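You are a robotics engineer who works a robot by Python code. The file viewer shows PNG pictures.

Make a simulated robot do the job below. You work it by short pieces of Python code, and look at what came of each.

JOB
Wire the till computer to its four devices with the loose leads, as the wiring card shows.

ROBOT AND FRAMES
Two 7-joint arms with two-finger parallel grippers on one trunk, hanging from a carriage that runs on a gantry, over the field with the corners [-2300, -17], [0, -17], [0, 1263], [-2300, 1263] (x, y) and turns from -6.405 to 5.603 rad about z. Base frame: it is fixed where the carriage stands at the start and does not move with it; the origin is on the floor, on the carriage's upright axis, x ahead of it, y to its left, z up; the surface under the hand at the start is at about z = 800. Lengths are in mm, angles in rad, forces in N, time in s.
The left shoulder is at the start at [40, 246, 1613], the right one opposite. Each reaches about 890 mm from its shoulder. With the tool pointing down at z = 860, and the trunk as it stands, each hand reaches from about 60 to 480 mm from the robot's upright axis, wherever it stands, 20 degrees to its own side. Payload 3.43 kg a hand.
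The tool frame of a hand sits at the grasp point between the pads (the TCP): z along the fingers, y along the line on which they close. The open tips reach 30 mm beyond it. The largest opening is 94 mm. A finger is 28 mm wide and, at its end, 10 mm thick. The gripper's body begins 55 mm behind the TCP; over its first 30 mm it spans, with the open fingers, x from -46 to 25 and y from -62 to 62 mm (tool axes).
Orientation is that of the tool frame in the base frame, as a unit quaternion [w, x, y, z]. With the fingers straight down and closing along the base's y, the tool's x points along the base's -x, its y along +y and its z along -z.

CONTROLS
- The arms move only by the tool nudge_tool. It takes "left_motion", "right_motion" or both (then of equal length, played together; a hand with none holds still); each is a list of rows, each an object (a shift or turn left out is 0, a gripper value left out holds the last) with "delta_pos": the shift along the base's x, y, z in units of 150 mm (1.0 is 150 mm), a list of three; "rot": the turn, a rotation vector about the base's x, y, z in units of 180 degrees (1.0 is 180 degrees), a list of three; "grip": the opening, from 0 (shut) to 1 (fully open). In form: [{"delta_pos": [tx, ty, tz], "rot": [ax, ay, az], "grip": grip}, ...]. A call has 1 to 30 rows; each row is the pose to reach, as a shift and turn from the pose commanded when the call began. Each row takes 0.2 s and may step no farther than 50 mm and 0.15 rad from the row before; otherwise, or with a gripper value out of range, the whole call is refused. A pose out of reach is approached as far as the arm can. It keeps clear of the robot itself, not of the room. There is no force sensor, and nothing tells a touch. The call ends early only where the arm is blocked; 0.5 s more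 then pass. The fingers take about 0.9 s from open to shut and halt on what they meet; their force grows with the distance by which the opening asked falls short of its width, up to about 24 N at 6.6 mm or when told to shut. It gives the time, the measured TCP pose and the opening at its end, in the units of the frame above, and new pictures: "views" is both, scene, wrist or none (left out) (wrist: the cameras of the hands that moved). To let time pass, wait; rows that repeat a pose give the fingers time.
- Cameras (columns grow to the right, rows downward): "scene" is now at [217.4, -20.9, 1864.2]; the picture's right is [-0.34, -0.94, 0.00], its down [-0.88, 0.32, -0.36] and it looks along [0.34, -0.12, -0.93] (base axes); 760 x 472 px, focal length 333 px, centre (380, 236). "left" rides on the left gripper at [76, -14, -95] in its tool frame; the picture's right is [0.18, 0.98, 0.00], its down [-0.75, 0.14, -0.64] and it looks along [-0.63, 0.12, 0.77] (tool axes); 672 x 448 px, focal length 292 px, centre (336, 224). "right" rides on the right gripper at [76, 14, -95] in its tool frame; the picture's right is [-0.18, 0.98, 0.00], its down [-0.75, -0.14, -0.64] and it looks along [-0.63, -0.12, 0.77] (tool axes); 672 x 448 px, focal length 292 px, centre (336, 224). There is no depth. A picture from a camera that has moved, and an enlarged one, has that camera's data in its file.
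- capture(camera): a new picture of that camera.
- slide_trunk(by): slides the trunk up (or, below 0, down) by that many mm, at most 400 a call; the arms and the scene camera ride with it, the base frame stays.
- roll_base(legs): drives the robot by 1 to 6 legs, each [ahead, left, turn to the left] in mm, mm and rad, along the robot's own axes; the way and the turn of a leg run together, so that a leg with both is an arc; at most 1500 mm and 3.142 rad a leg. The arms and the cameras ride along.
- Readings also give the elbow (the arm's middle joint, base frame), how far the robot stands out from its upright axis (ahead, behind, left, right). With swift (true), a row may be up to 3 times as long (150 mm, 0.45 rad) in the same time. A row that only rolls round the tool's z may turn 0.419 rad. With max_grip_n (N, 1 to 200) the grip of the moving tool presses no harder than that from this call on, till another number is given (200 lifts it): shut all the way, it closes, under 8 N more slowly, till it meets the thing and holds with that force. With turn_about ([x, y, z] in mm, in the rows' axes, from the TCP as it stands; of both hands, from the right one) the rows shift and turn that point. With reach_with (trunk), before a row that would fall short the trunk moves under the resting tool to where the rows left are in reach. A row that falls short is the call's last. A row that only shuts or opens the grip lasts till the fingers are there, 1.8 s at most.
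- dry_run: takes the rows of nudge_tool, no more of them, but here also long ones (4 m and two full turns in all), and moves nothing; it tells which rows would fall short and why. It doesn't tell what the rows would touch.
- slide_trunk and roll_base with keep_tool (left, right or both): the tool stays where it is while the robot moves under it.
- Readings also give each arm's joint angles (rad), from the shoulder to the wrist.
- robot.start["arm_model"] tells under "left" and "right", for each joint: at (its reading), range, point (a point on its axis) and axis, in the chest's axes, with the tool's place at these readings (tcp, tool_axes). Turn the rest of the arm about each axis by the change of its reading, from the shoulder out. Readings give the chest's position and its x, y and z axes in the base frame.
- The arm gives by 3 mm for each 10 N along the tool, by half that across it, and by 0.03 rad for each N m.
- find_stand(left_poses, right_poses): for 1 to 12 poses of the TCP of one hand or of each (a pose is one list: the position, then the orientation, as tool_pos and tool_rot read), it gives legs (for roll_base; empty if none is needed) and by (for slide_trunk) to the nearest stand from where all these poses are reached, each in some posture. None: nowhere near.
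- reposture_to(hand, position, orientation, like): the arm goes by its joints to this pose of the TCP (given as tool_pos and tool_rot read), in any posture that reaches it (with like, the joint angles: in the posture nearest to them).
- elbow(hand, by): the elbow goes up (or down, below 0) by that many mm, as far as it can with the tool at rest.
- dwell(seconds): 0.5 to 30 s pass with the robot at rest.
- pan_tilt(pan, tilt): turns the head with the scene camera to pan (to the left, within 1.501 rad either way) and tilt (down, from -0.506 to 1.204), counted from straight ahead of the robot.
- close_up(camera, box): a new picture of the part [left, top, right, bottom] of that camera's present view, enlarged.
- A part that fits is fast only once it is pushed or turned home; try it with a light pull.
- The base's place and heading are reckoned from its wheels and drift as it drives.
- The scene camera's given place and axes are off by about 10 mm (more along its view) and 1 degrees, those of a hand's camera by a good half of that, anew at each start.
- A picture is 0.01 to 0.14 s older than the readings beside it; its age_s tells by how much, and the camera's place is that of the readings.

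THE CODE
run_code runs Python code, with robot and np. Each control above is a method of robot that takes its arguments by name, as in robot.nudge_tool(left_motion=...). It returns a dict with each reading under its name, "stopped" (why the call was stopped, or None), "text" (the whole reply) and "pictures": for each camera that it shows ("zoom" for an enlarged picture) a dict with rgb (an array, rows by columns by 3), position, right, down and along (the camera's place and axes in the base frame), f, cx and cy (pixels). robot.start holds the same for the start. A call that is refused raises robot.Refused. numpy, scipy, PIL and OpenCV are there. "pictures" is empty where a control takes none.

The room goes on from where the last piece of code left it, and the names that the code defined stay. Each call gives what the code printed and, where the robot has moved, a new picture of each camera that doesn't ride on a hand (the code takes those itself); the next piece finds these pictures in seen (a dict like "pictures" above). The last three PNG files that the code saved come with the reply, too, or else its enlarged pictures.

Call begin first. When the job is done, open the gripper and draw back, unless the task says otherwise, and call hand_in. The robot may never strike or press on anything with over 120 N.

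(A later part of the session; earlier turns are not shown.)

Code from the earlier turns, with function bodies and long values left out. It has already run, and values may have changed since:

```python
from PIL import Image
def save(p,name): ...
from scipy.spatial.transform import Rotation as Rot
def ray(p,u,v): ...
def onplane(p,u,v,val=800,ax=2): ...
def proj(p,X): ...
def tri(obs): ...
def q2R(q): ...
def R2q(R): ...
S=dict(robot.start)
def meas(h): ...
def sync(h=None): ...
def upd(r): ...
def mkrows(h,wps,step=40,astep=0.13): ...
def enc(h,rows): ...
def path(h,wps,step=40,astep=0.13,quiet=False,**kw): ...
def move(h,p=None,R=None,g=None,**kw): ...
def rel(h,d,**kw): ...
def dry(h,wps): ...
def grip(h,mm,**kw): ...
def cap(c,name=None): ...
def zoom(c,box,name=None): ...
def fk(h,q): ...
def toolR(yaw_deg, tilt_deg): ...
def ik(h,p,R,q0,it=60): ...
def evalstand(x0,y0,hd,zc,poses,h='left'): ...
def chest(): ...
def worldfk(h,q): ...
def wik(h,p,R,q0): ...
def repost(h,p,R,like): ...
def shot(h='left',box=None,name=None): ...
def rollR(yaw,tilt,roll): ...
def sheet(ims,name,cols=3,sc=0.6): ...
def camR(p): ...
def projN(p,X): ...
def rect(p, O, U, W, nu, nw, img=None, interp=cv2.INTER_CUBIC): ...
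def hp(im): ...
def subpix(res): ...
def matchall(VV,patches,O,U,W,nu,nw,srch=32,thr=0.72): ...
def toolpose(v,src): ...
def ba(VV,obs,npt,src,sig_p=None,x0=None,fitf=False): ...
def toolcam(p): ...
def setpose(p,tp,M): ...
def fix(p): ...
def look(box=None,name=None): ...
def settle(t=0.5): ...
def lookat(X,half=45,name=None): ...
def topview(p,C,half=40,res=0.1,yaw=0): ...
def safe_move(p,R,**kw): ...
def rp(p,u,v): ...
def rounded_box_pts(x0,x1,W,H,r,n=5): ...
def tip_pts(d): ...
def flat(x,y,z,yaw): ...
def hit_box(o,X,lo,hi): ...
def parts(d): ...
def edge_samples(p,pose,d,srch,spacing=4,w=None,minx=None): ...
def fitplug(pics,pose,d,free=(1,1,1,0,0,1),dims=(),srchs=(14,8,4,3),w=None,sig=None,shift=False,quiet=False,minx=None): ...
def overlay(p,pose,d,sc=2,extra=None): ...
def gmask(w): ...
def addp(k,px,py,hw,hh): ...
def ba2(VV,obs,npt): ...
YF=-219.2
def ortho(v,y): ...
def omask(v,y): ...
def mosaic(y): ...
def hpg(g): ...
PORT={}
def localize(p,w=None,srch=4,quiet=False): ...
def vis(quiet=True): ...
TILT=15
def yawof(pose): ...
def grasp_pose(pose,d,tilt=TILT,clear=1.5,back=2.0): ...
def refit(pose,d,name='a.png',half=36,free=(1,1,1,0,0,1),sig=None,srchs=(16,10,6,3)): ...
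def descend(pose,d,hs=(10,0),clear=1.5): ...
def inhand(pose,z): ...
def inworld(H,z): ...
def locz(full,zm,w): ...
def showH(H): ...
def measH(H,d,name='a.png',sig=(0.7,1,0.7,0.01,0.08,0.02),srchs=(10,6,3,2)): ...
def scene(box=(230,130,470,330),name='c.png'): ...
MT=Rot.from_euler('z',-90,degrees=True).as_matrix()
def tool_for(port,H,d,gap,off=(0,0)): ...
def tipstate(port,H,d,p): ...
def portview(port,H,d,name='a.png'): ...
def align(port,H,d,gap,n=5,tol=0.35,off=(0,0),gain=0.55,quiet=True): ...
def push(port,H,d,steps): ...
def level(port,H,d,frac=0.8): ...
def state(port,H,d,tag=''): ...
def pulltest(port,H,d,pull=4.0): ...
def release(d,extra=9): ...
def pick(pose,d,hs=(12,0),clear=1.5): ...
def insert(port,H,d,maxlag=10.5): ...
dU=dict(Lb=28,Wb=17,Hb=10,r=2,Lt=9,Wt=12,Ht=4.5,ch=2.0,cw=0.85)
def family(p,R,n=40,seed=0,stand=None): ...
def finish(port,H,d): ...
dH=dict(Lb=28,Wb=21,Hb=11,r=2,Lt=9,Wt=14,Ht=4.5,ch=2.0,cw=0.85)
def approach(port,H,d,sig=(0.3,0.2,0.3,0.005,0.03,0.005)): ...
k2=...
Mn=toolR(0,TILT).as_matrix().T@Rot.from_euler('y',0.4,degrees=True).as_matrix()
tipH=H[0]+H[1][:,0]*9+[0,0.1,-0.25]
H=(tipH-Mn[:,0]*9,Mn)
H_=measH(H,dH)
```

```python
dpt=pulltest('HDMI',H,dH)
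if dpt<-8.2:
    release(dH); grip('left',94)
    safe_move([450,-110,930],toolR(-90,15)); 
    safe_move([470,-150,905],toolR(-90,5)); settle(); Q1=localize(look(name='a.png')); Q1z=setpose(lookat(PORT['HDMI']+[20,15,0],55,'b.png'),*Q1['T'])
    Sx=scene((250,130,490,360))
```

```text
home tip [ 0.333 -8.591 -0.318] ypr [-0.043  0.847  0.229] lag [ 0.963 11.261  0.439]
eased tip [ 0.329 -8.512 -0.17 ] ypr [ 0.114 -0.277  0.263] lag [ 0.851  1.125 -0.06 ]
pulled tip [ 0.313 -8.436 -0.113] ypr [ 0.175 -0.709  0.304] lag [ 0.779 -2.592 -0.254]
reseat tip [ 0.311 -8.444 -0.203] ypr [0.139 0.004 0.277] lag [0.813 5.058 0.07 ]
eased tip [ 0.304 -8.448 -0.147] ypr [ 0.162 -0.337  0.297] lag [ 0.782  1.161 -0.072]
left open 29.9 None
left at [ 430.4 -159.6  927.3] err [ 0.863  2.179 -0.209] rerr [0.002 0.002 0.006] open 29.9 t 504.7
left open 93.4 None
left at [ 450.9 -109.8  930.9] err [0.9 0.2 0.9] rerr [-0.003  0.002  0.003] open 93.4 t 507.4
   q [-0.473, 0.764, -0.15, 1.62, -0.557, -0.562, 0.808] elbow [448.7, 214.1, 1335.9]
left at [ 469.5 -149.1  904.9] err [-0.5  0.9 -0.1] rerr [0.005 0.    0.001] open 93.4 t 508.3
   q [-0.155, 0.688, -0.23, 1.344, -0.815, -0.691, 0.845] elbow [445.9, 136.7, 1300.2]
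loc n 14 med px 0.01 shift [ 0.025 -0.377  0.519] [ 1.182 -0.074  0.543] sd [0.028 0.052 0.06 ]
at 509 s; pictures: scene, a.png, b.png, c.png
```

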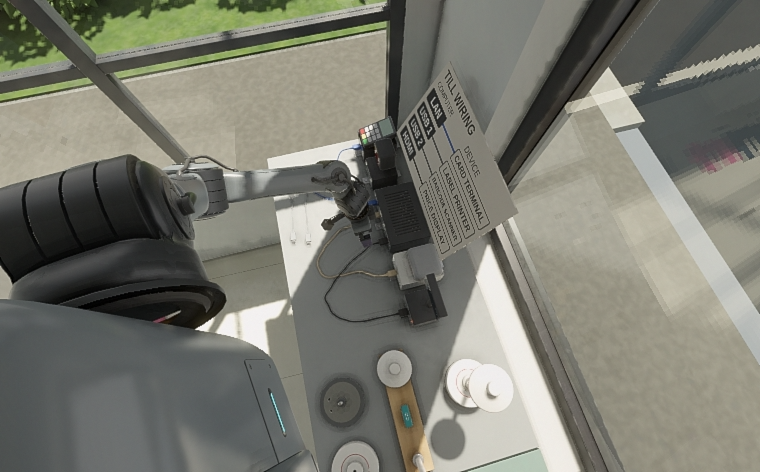

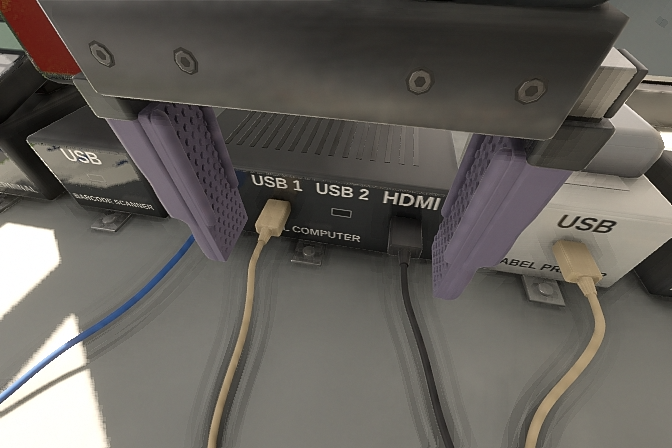

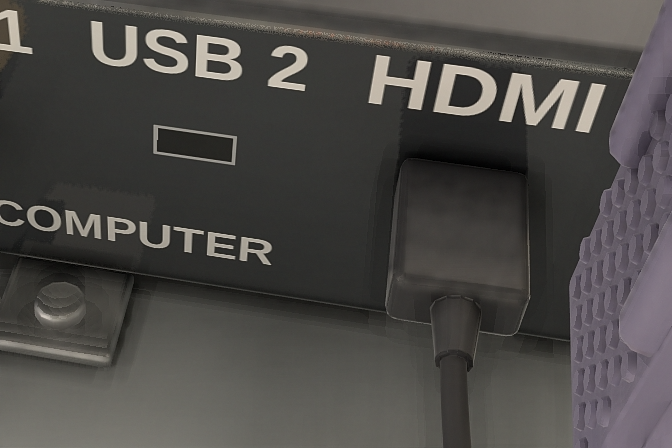

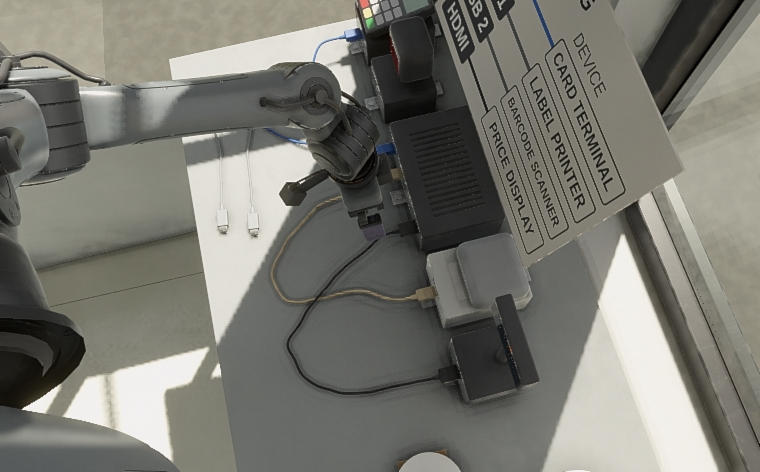

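```python
def depthcheck(port,d,zp,name=None):
    ps,_=fitplug([zp],(PORT[port].copy(),MT),d,sig=[3,0.2,0.03,0.003,0.003,0.005],srchs=(8,5,3),quiet=True,minx=-0.5)
    print(port,'body front to face: %.2f mm'%(ps[0][1]-YF),'x,z',(ps[0]-PORT[port])[[0,2]])
    if name: Image.fromarray(overlay(zp,ps,d,1.5)).save(name)
depthcheck('HDMI',dH,Q1z)
depthcheck('U1',dU,setpose(lookat(PORT['U1']+[0,15,0],35),*Q1['T'])); depthcheck('pUSB',dU,setpose(lookat(PORT['pUSB']+[0,15,0],35),*Q1['T']))
safe_move([520,-60,960],toolR(-90,15)); grip('left',31)
r=upd(robot.slide_trunk(by=-150,keep_tool='left')); sync(); print(r['stopped'],S['chest position'],S['left_tool_pos'],S['left_joint angles'],S['right_tool_pos'])
safe_move([650,-40,930],toolR(-90,10)); settle(); Wv=look(name='a.png'); 
Image.fromarray(topview(Wv,[680,0,804],150,0.4)).save('b.png')
```

```text
HDMI body front to face: 0.36 mm x,z [ 0.157 -0.001]
U1 body front to face: 0.26 mm x,z [0.194 0.003]
pUSB body front to face: 0.15 mm x,z [ 0.282 -0.009]
left at [520.2 -61.5 959.2] err [ 0.2 -1.5 -0.8] rerr [-0.002  0.     0.003] open 93.4 t 509.9
   q [-0.66, 0.887, 0.037, 1.628, -0.614, -0.396, 0.84] elbow [477.8, 237.8, 1381.3]
left open 31.4 None
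None [-5.6, 70.5, 1420.0] [520.2, -61.2, 958.9] [-1.066, 0.988, 0.588, 2.058, -0.92, -0.407, 1.187] [-445.7, -360.1, 1328.3]
left at [650.1 -39.1 928.9] err [ 0.1  0.9 -1.1] rerr [ 0.002 -0.    -0.001] open 31.4 t 515.1
   q [-0.78, 1.023, 0.532, 1.562, -1.096, -0.272, 0.899] elbow [516.2, 239.0, 1285.2]
at 516 s; pictures: scene, a.png, b.png
```

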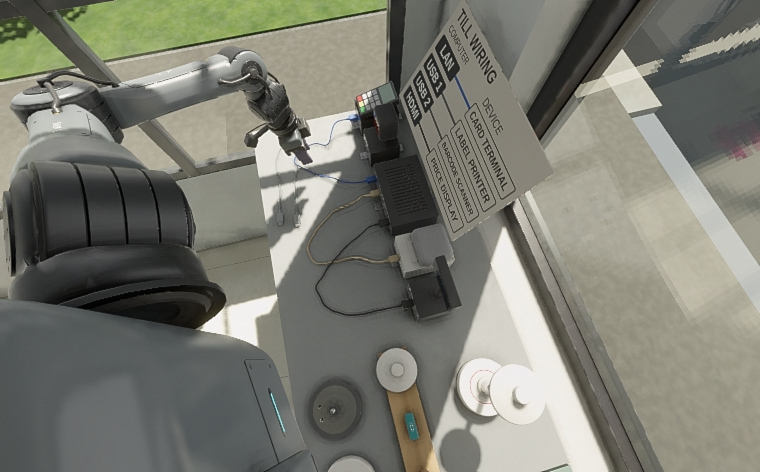

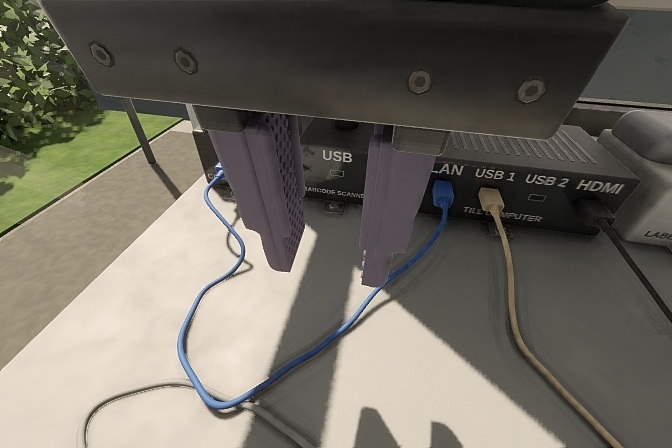

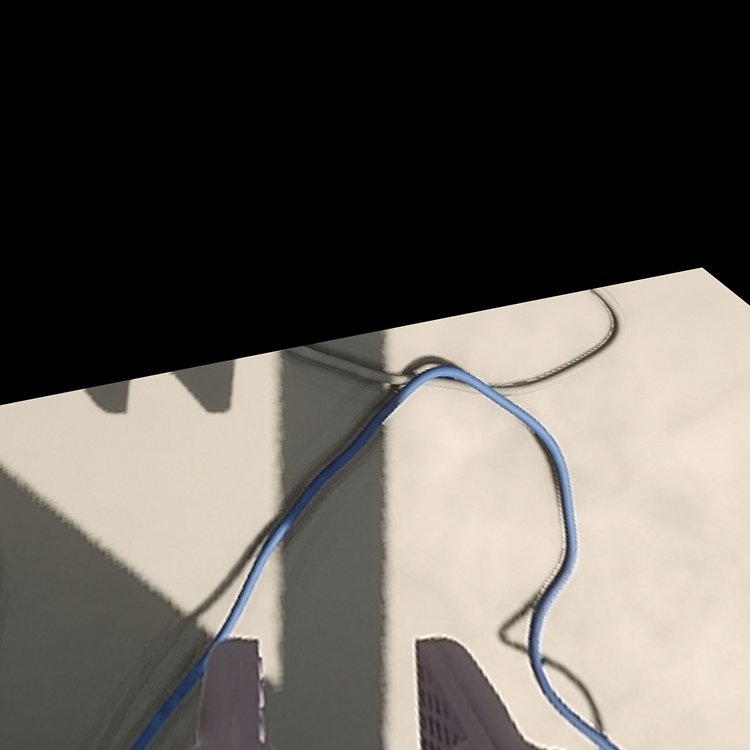

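```python
w1=flat(502.0,27.4,805.9,173); gp,gR=grasp_pose(w1,dU)
safe_move([570,0,920],toolR(-140,15)); safe_move(gp+[0,0,40],gR); settle()
w1,z=refit(w1,dU,srchs=(12,8,5,3),sig=[20,20,0.3,1e-4,1e-4,0.3]); look(name='b.png');
```

```text
left at [570.   -0.7 919.9] err [ 0.  -0.7 -0.1] rerr [ 0.004 -0.006 -0.   ] open 31.4 t 517.4
   q [-0.932, 0.942, 0.586, 1.695, -1.15, -0.155, 0.077] elbow [491.3, 273.0, 1289.1]
left at [524.   24.4 873.7] err [-1.114 -0.162 -1.301] rerr [-0.003 -0.006 -0.009] open 31.4 t 519.3
   q [-0.85, 1.066, 0.272, 1.67, -1.112, -0.175, -0.604] elbow [515.0, 239.0, 1291.7]
fit n 196 rms 0.26 o [501.333  27.351 805.625] ypr [173.305   0.      0.   ] {}
at 520 s; pictures: scene, a.png, b.png
```

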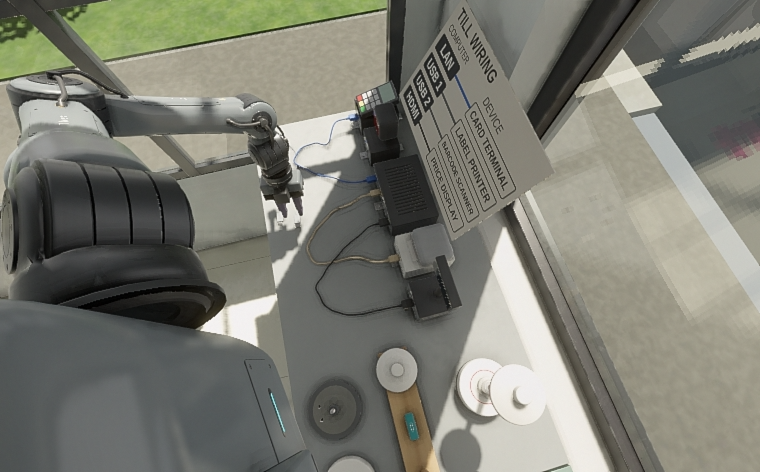

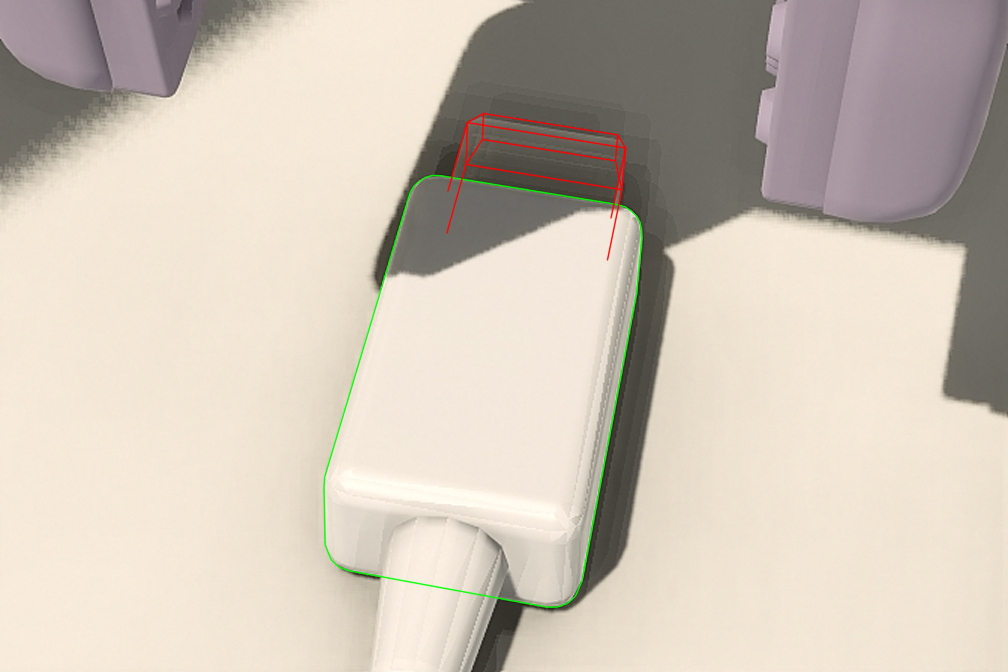

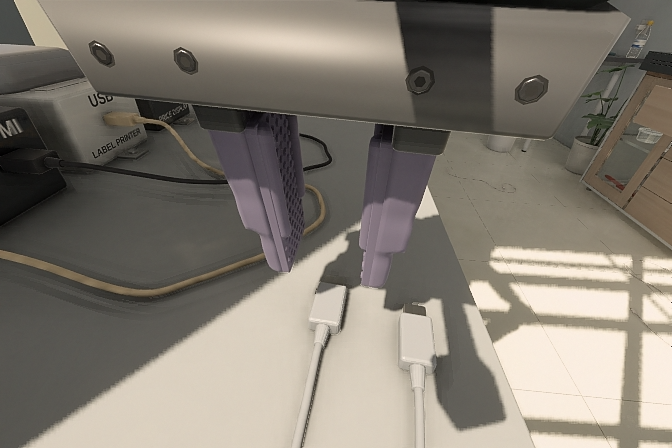

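```python
H=pick(w1,dU,clear=1.0)
if H is not None:
    safe_move([545,45,960],toolR(185,TILT),step=20,astep=0.1); safe_move([600,30,1020],toolR(-130,TILT),step=20,astep=0.1); settle()
    SB=(230,70,450,290); scene(SB)
```

```text
fit n 198 rms 0.34 o [501.572  27.354 805.884] ypr [173.313   0.      0.   ] {} 
left at [525.4  25.  845.5] err [ 0.134  0.629 -1.662] rerr [-0.002 -0.005 -0.   ] open 31.4 t 520.8
fit n 189 rms 0.47 o [501.785  28.419 805.881] ypr [173.352   0.      0.   ] {} 
left at [524.5  25.7 834.4] err [-0.943  0.488 -1.134] rerr [-0.005 -0.004 -0.   ] open 31.4 t 521.8
fit n 181 rms 0.61 o [503.128  28.509 805.888] ypr [173.796   0.      0.   ] {} 
tool - wanted [-1.059  0.469 -0.936] [-0.003 -0.006 -0.008]
fit n 164 rms 0.52 o [502.998  28.513 805.793] ypr [173.798   0.      0.   ] {} 
in hand [-14.558   0.473  32.515] ypr vs nominal [ 0.485 -0.344 -0.163]
left open 16.3 None
opening 16.3
fit n 101 rms 0.37 o [503.228  29.333 805.767] ypr [173.763   2.331   0.267] {} 
in hand [-14.438  -0.368  32.455] ypr vs nominal [0.443 1.987 0.105]
left at [525.3  25.8 895.5] err [-0.143  0.588 -0.034] rerr [-0.004 -0.006 -0.001] open 16.3 t 525.7
fit n 93 rms 0.54 o [503.705  28.678 867.477] ypr [173.05    2.639   0.281] {} 
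in hand [-14.249  -0.46   32.298] ypr vs nominal [-0.291  2.301  0.165]
left at [544.6  45.  958.3] err [-0.4  0.  -1.7] rerr [-0.006 -0.009 -0.002] open 16.3 t 527.4
   q [-1.122, 0.96, 0.752, 1.836, -1.306, -0.124, -0.41] elbow [493.8, 287.2, 1322.8]
left at [ 600.1   30.7 1020.7] err [0.1 0.7 0.7] rerr [-0.001 -0.005  0.003] open 16.3 t 529.3
   q [-1.079, 0.841, 1.025, 1.833, -1.422, -0.105, 0.255] elbow [473.2, 308.9, 1307.7]
at 530 s; pictures: scene, a.png, b.png, c.png
```

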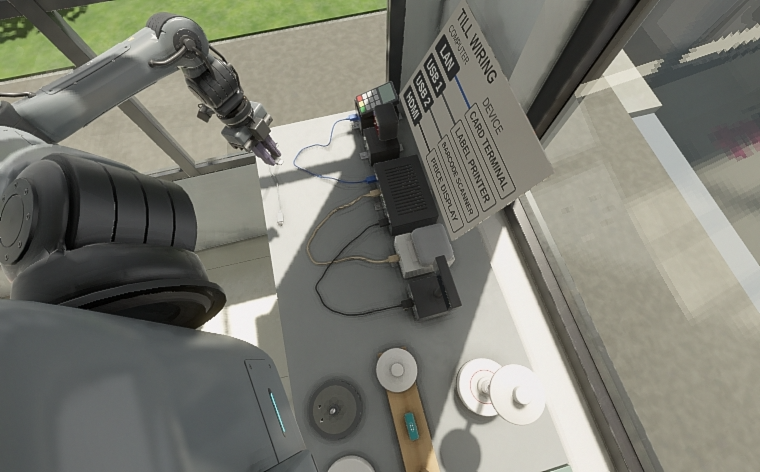

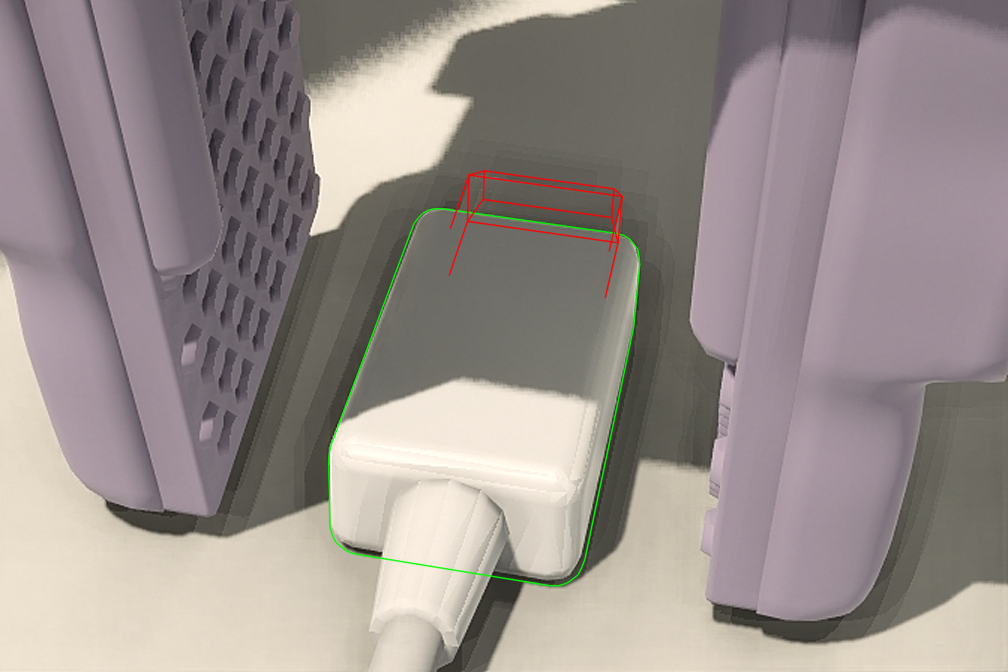

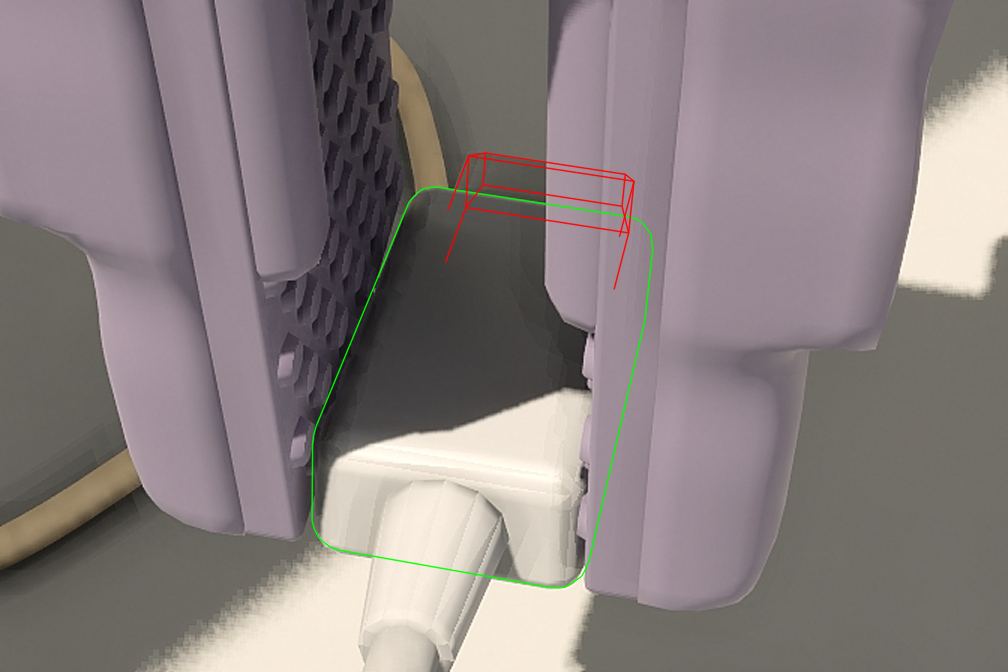

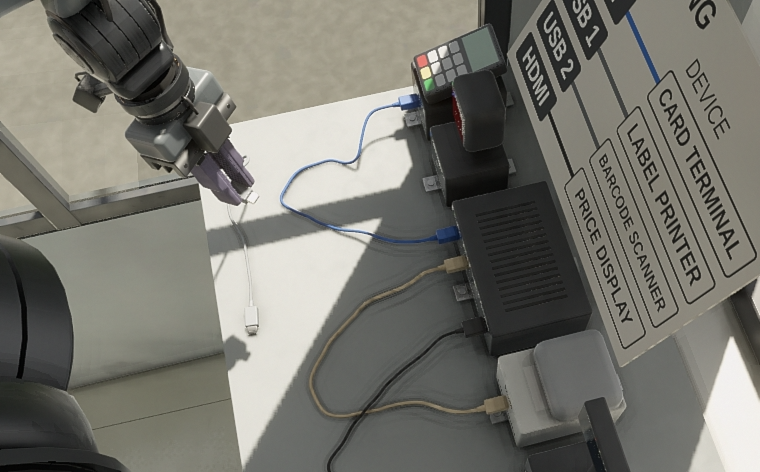

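```python
Mn=toolR(0,TILT).as_matrix().T@Rot.from_euler('y',0.1,degrees=True).as_matrix()
H=(np.array([-15.2,0.05,33.1]),Mn)
safe_move([665,-50,980],toolR(-90,TILT),step=25,astep=0.1); settle()
SG=(1.5,0.1,1.5,0.003,0.01,0.003)
Ha=measH(H,dU,'a.png',sig=SG)
safe_move([677,-130,895],toolR(-90,TILT),step=25,astep=0.1); settle()
Hb=measH(H,dU,'b.png',sig=SG); scene(SB);
```

```text
left at [666.3 -51.2 980.5] err [ 1.3 -1.2  0.5] rerr [ 0.004 -0.001 -0.006] open 16.3 t 531.8
   q [-0.77, 0.96, 0.738, 1.602, -1.239, -0.267, 0.864] elbow [503.0, 250.3, 1275.4]
fit n 88 rms 0.44 o [665.448 -74.698 950.53 ] ypr [-90.375   0.15    0.075] {} 
in hand [-15.662  -0.04   33.909] ypr vs nominal [-0.067 -0.065  0.022]
left at [ 676.9 -130.6  896.8] err [-0.1 -0.6  1.8] rerr [ 0.004 -0.001 -0.004] open 16.3 t 533.8
   q [-0.272, 1.021, 0.154, 1.257, -1.044, -0.272, 0.775] elbow [525.6, 159.3, 1247.8]
fit n 93 rms 0.48 o [ 676.478 -153.487  867.737] ypr [-90.283   0.203   0.044] {} 
in hand [-15.651  -0.018  33.86 ] ypr vs nominal [-0.013 -0.029  0.005]
at 534 s; pictures: scene, a.png, b.png, c.png
```

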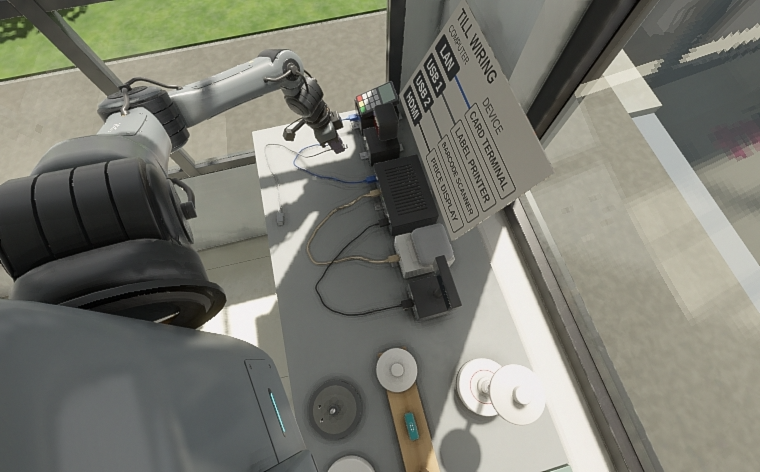

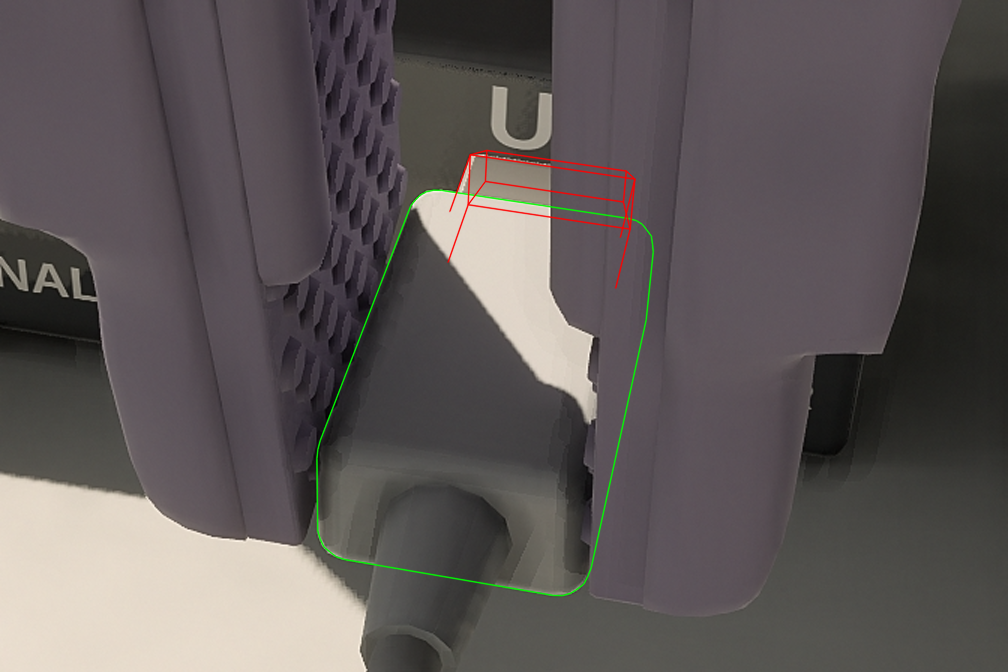

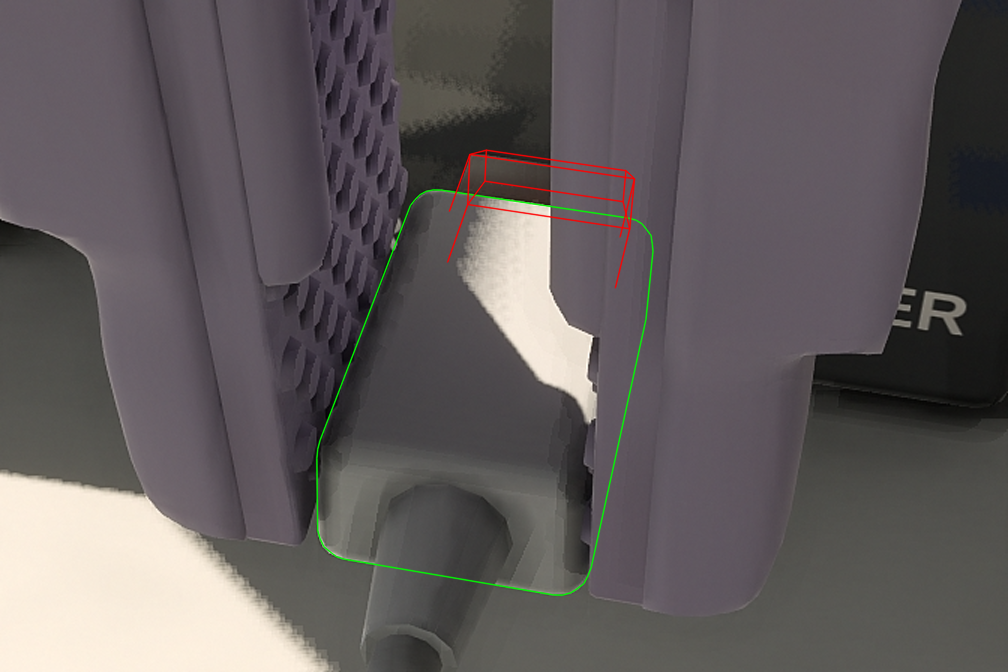

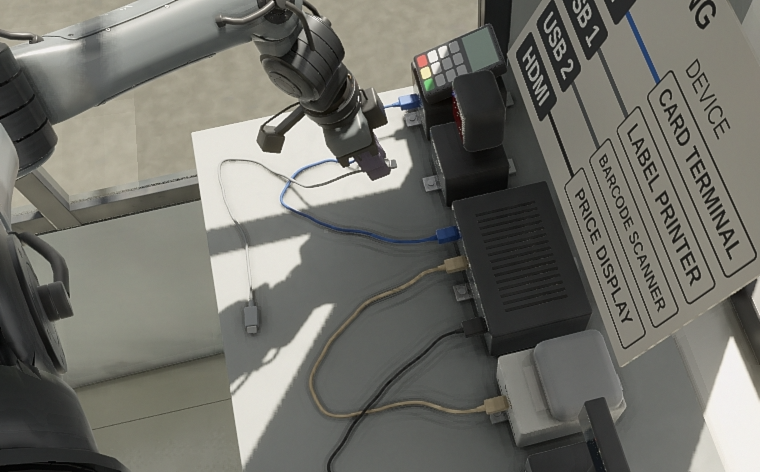

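```python
H=(Ha[0]+[0,0.05,0],Ha[1]); H=approach('sUSB',H,dU); vis(False); scene((320,70,420,180));
```

```text
left at [ 677.7 -141.1  890.3] err [0.474 0.228 0.646] rerr [ 0.004 -0.002 -0.005] open 16.3 t 535.0
   q [-0.208, 1.009, 0.106, 1.216, -1.042, -0.284, 0.761] elbow [524.0, 147.3, 1239.3]
fit n 93 rms 0.36 o [ 676.488 -165.15   862.243] ypr [-90.402   0.129   0.086] {} 
in hand [-15.685  -0.062  33.888] ypr vs nominal [-0.107 -0.073  0.035]
left at [ 676.4 -165.7  869.7] err [-0.888  0.615  0.069] rerr [ 0.005 -0.001 -0.005] open 16.3 t 536.6
   q [-0.047, 0.96, -0.005, 1.094, -1.021, -0.316, 0.695] elbow [520.2, 120.4, 1222.7]
 tip x,gap,z [-0.648 20.599  0.541] ypr [-0.333  0.165  0.072] loc
 tip x,gap,z [-0.495 13.374 -0.531] ypr [-0.322  0.183  0.077] loc
 tip x,gap,z [-0.493 13.375 -0.53 ] ypr [-0.324  0.184  0.076] loc
 tip x,gap,z [ 0.145  3.62  -1.127] ypr [-0.317  0.186  0.078] loc
 tip x,gap,z [ 0.148  3.704 -0.215] ypr [-0.309  0.201  0.089] loc
loc n 8 med px 0.02 shift [-0.619 -0.546  0.57 ] [-0.276 -0.05   1.109] sd [0.083 0.03  0.035]
at 541 s; pictures: scene, a.png, b.png, c.png
```

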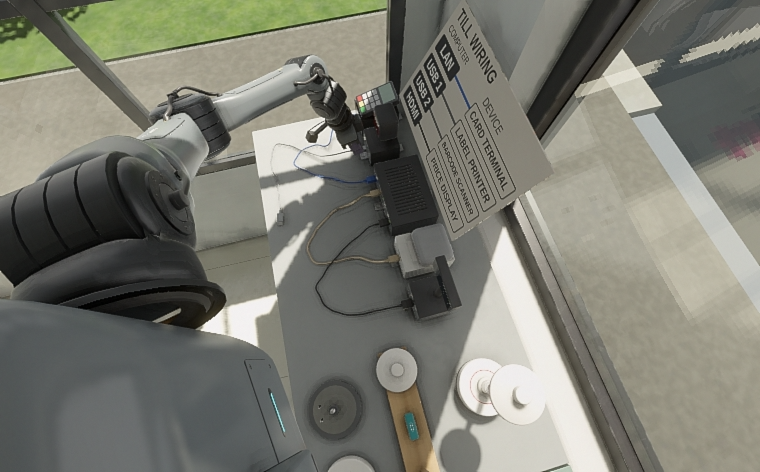

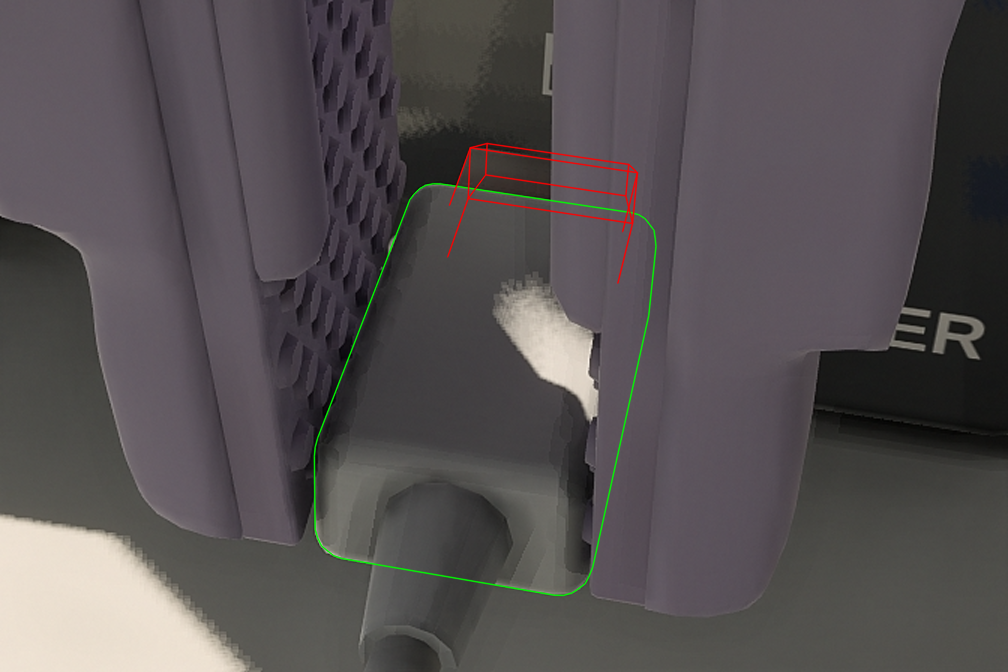

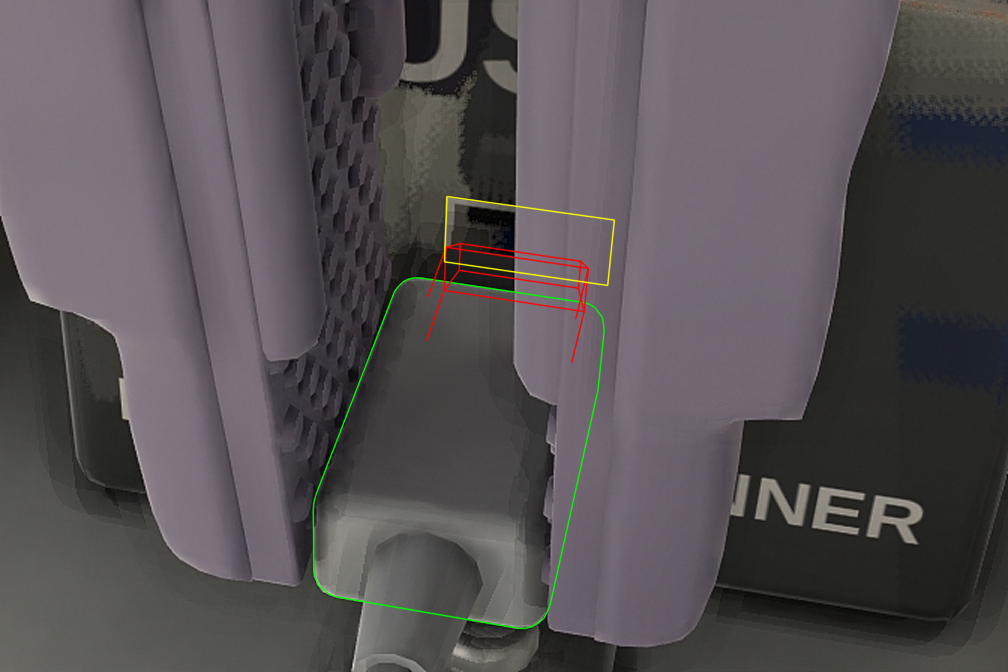

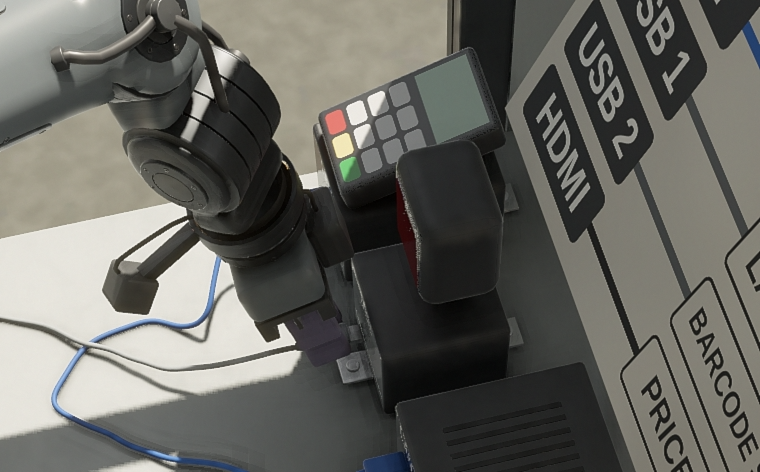

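```python
ok=insert('sUSB',H,dU,maxlag=9.8); portview('sUSB',H,dU,'a.png')
```

```text
start tip [ 0.149  3.705 -0.213] ypr [-0.309  0.201  0.089] lag [-0.267  1.118 -0.712]
push 4.0 tip [ 0.435 -0.292 -0.059] ypr [0.165 0.351 0.067] lag [-0.166  1.047 -0.579]
push 2.5 tip [ 0.186 -1.171 -0.067] ypr [0.199 0.446 0.083] lag [-0.442  2.619 -0.532]
push 2.5 tip [ 0.139 -2.453 -0.066] ypr [0.23  0.655 0.1  ] lag [-0.515  3.731 -0.412]
push 2.5 tip [ 0.206 -3.695 -0.09 ] ypr [ 0.166  0.815 -0.008] lag [-0.358  4.908 -0.345]
level (array([ 0.181, -3.903, -0.079]), array([-0.26 ,  0.337,  0.221])) lag [-0.305  4.613 -0.337]
push 2.5 tip [ 0.181 -4.639 -0.106] ypr [-0.352  0.482  0.098] lag [-0.191  6.303 -0.282]
push 2.5 tip [ 0.137 -6.441 -0.101] ypr [-0.348  0.482  0.129] lag [-0.254  7.002 -0.277]
push 1.5 tip [ 0.172 -8.963 -0.114] ypr [-0.365  0.424  0.107] lag [-0.197  6.009 -0.323]
HOME
at 550 s; pictures: scene, a.png
```

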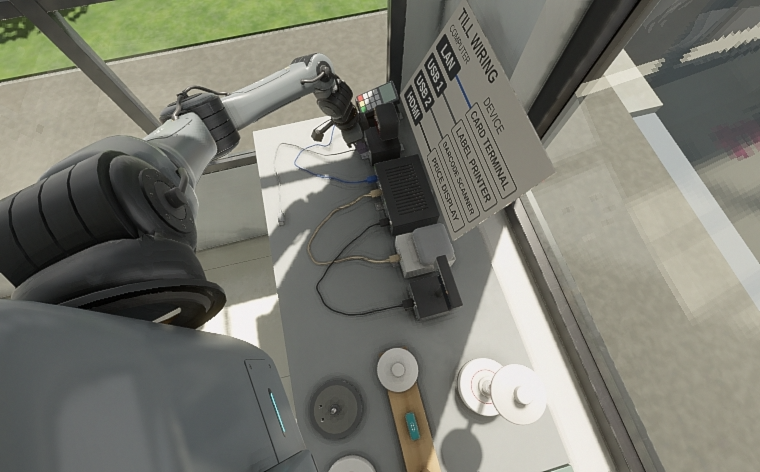

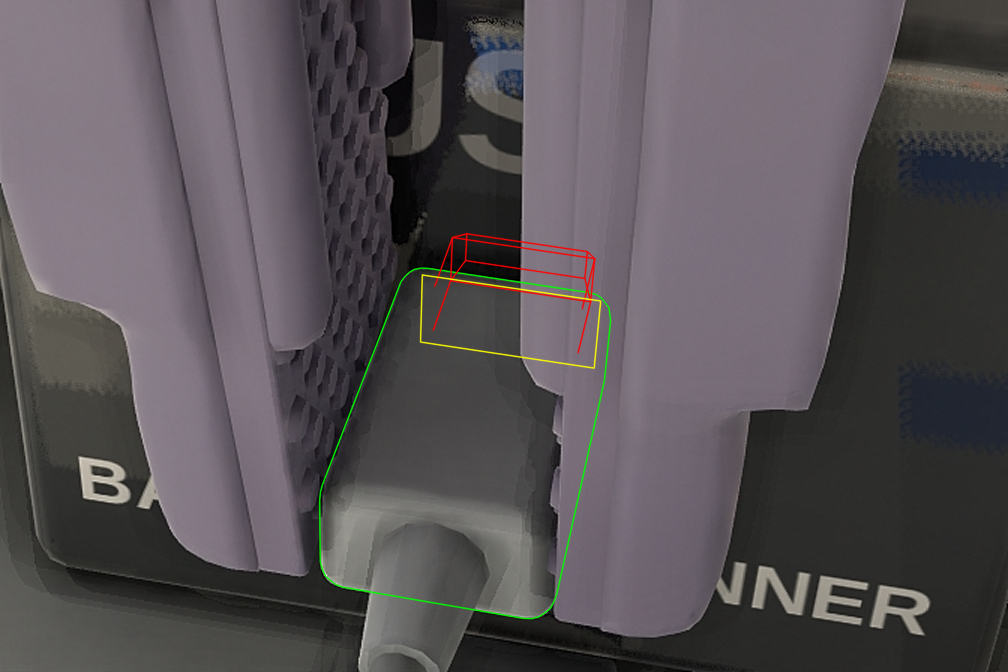

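```python
if finish('sUSB',H,dU):
    grip('left',31); w2=flat(521,73,805.9,173); gp,gR=grasp_pose(w2,dU)
    safe_move([620,-20,930],toolR(-135,15)); safe_move(gp+[0,0,40],gR); settle()
    w2,z=refit(w2,dU,srchs=(30,20,12,8,5,3),sig=[20,20,0.3,1e-4,1e-4,0.3]); look(name='b.png');
```

```text
in tip [ 0.173 -8.964 -0.115] ypr [-0.366  0.425  0.106] lag [-0.196  6.008 -0.324]
more tip [ 0.172 -8.972 -0.124] ypr [-0.385  0.459  0.077] lag [-0.171  7.482 -0.313]
home tip [ 0.17  -8.972 -0.125] ypr [-0.382  0.459  0.078] lag [-0.175  7.482 -0.314]
eased tip [ 0.178 -8.977 -0.039] ypr [-0.38  -0.218  0.099] lag [-0.177  0.836 -0.617]
pulled tip [ 0.152 -8.945  0.038] ypr [-0.232 -0.732  0.285] lag [-0.381 -2.878 -0.836]
reseat tip [ 0.143 -8.949 -0.088] ypr [-0.407  0.163  0.166] lag [-0.231  4.673 -0.446]
eased tip [ 0.169 -8.954 -0.044] ypr [-0.31  -0.113  0.242] lag [-0.298  1.133 -0.56 ]
left open 25.9 None
left at [ 676.5 -161.9  929.2] err [-1.326  0.732  0.036] rerr [ 0.01  -0.002 -0.002] open 25.9 t 559.4
left open 31.0 None
left at [620.8 -20.7 931.4] err [ 0.8 -0.7  1.4] rerr [ 0.001 -0.008 -0.003] open 31.0 t 562.3
   q [-0.874, 1.054, 0.559, 1.55, -1.14, -0.061, 0.134] elbow [518.4, 242.6, 1303.1]
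left at [543.9  71.3 875.8] err [-0.214  1.138  0.799] rerr [-0.003 -0.008 -0.005] open 31.0 t 564.2
   q [-0.948, 0.97, 0.424, 1.616, -1.157, -0.182, -0.759] elbow [494.4, 269.8, 1291.7]
fit n 196 rms 0.27 o [519.092  73.543 805.692] ypr [173.546   0.     -0.   ] {}
at 565 s; pictures: scene, a.png, b.png
```

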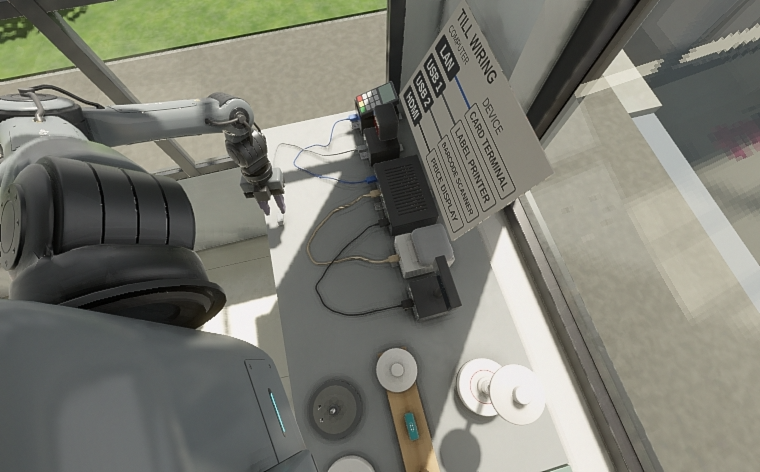

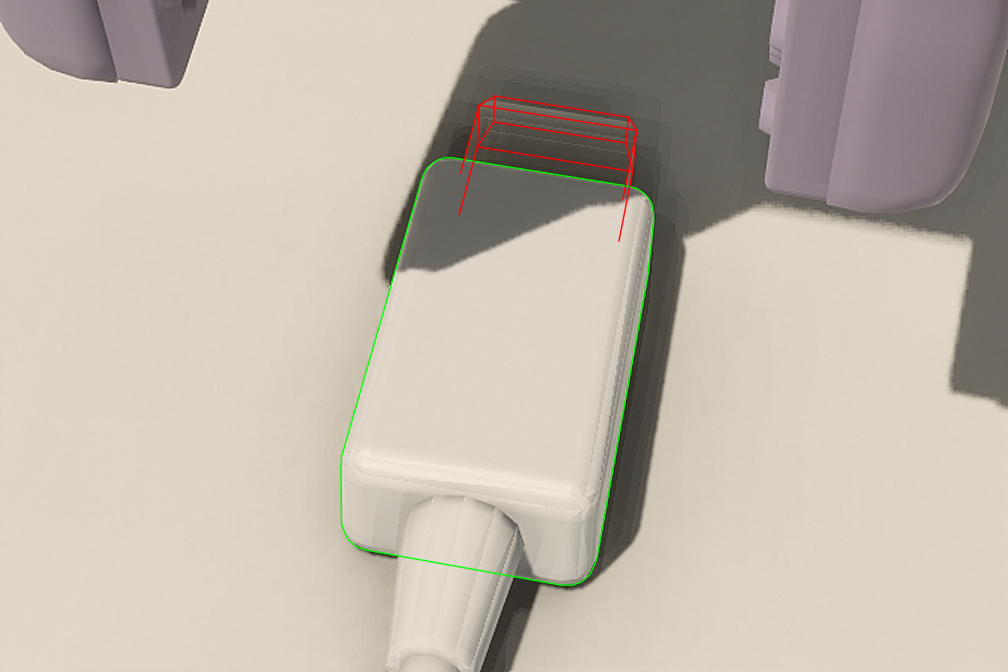

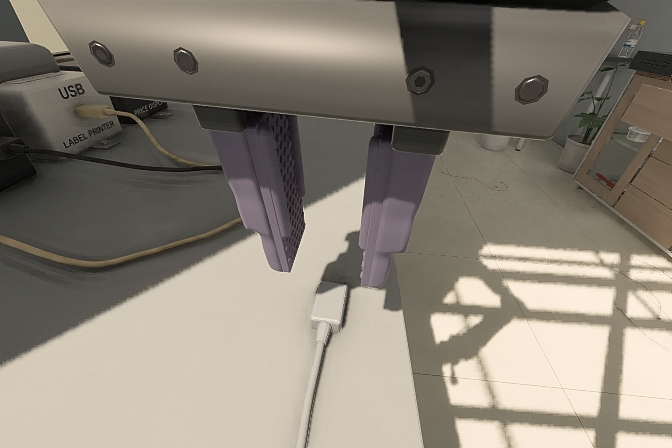

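```python
H=pick(w2,dU,clear=1.0)
if H is not None:
    safe_move([520,20,950],toolR(-150,TILT),step=25,astep=0.1)
    safe_move([480,-70,950],toolR(-90,TILT),step=25,astep=0.1); settle()
    H=(np.array([H[0][0]-0.5,0.05,H[0][2]+0.6]),Mn); Ha=measH(H,dU,'a.png',sig=SG)
    safe_move([476,-125,900],toolR(-90,TILT),step=25,astep=0.1); settle(); Hb=measH(H,dU,'b.png',sig=SG); scene((230,100,450,320))
```

```text
fit n 197 rms 0.29 o [519.267  73.549 805.889] ypr [173.55   0.     0.  ] {} 
left at [542.5  71.6 847. ] err [-0.315  0.837  0.405] rerr [-0.003 -0.006 -0.   ] open 31.0 t 565.6
fit n 195 rms 0.26 o [518.794  74.296 805.887] ypr [173.666   0.      0.   ] {} 
left at [541.4  71.5 833.5] err [-1.002  0.096 -0.971] rerr [-0.003 -0.006 -0.002] open 31.0 t 566.7
fit n 184 rms 0.47 o [519.549  74.292 805.877] ypr [173.909   0.      0.   ] {} 
tool - wanted [-1.338 -0.128 -0.618] [-0.002 -0.008 -0.009]
fit n 184 rms 0.36 o [519.27   74.312 805.667] ypr [173.777   0.      0.   ] {} 
in hand [-14.461  -0.108  32.896] ypr vs nominal [ 0.357 -0.469 -0.081]
left open 15.7 None
opening 15.7
fit n 102 rms 0.31 o [519.254  73.596 805.98 ] ypr [173.908   0.343  -0.018] {} 
in hand [-14.513  -0.128  33.002] ypr vs nominal [ 0.032 -0.109 -0.056]
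left at [543.3  73.7 895.7] err [0.898 2.296 1.229] rerr [-0.    -0.009  0.004] open 15.7 t 570.5
fit n 89 rms 0.43 o [520.746  75.681 866.069] ypr [173.678   0.652  -0.163] {} 
in hand [-14.552  -0.177  33.105] ypr vs nominal [-0.178  0.149 -0.143]
left at [519.8  19.2 950. ] err [-0.2 -0.8  0. ] rerr [ 0.001 -0.006 -0.001] open 15.7 t 572.9
   q [-1.007, 0.824, 0.714, 1.909, -1.292, -0.232, -0.002] elbow [463.8, 303.9, 1280.8]
left at [480.1 -70.9 950.1] err [ 0.1 -0.9  0.1] rerr [ 0.008 -0.002 -0.007] open 15.7 t 575.5
   q [-0.749, 0.663, 0.548, 2.094, -1.246, -0.646, 1.1] elbow [425.0, 277.9, 1213.3]
fit n 108 rms 0.37 o [479.111 -93.439 920.35 ] ypr [-90.395   0.687  -0.036] {} 
in hand [-14.823   0.053  33.898] ypr vs nominal [-0.044  0.245  0.008]
left at [ 475.3 -124.4  899.4] err [-0.7  0.6 -0.6] rerr [ 0.008 -0.002 -0.007] open 15.7 t 577.1
   q [-0.529, 0.665, 0.312, 1.895, -1.124, -0.728, 1.0] elbow [432.3, 230.7, 1177.3]
fit n 106 rms 0.39 o [ 474.783 -146.787  870.05 ] ypr [-90.335   0.658   0.093] {} 
in hand [-14.869   0.063  33.936] ypr vs nominal [-0.031  0.245  0.003]
at 578 s; pictures: scene, a.png, b.png, c.png
```

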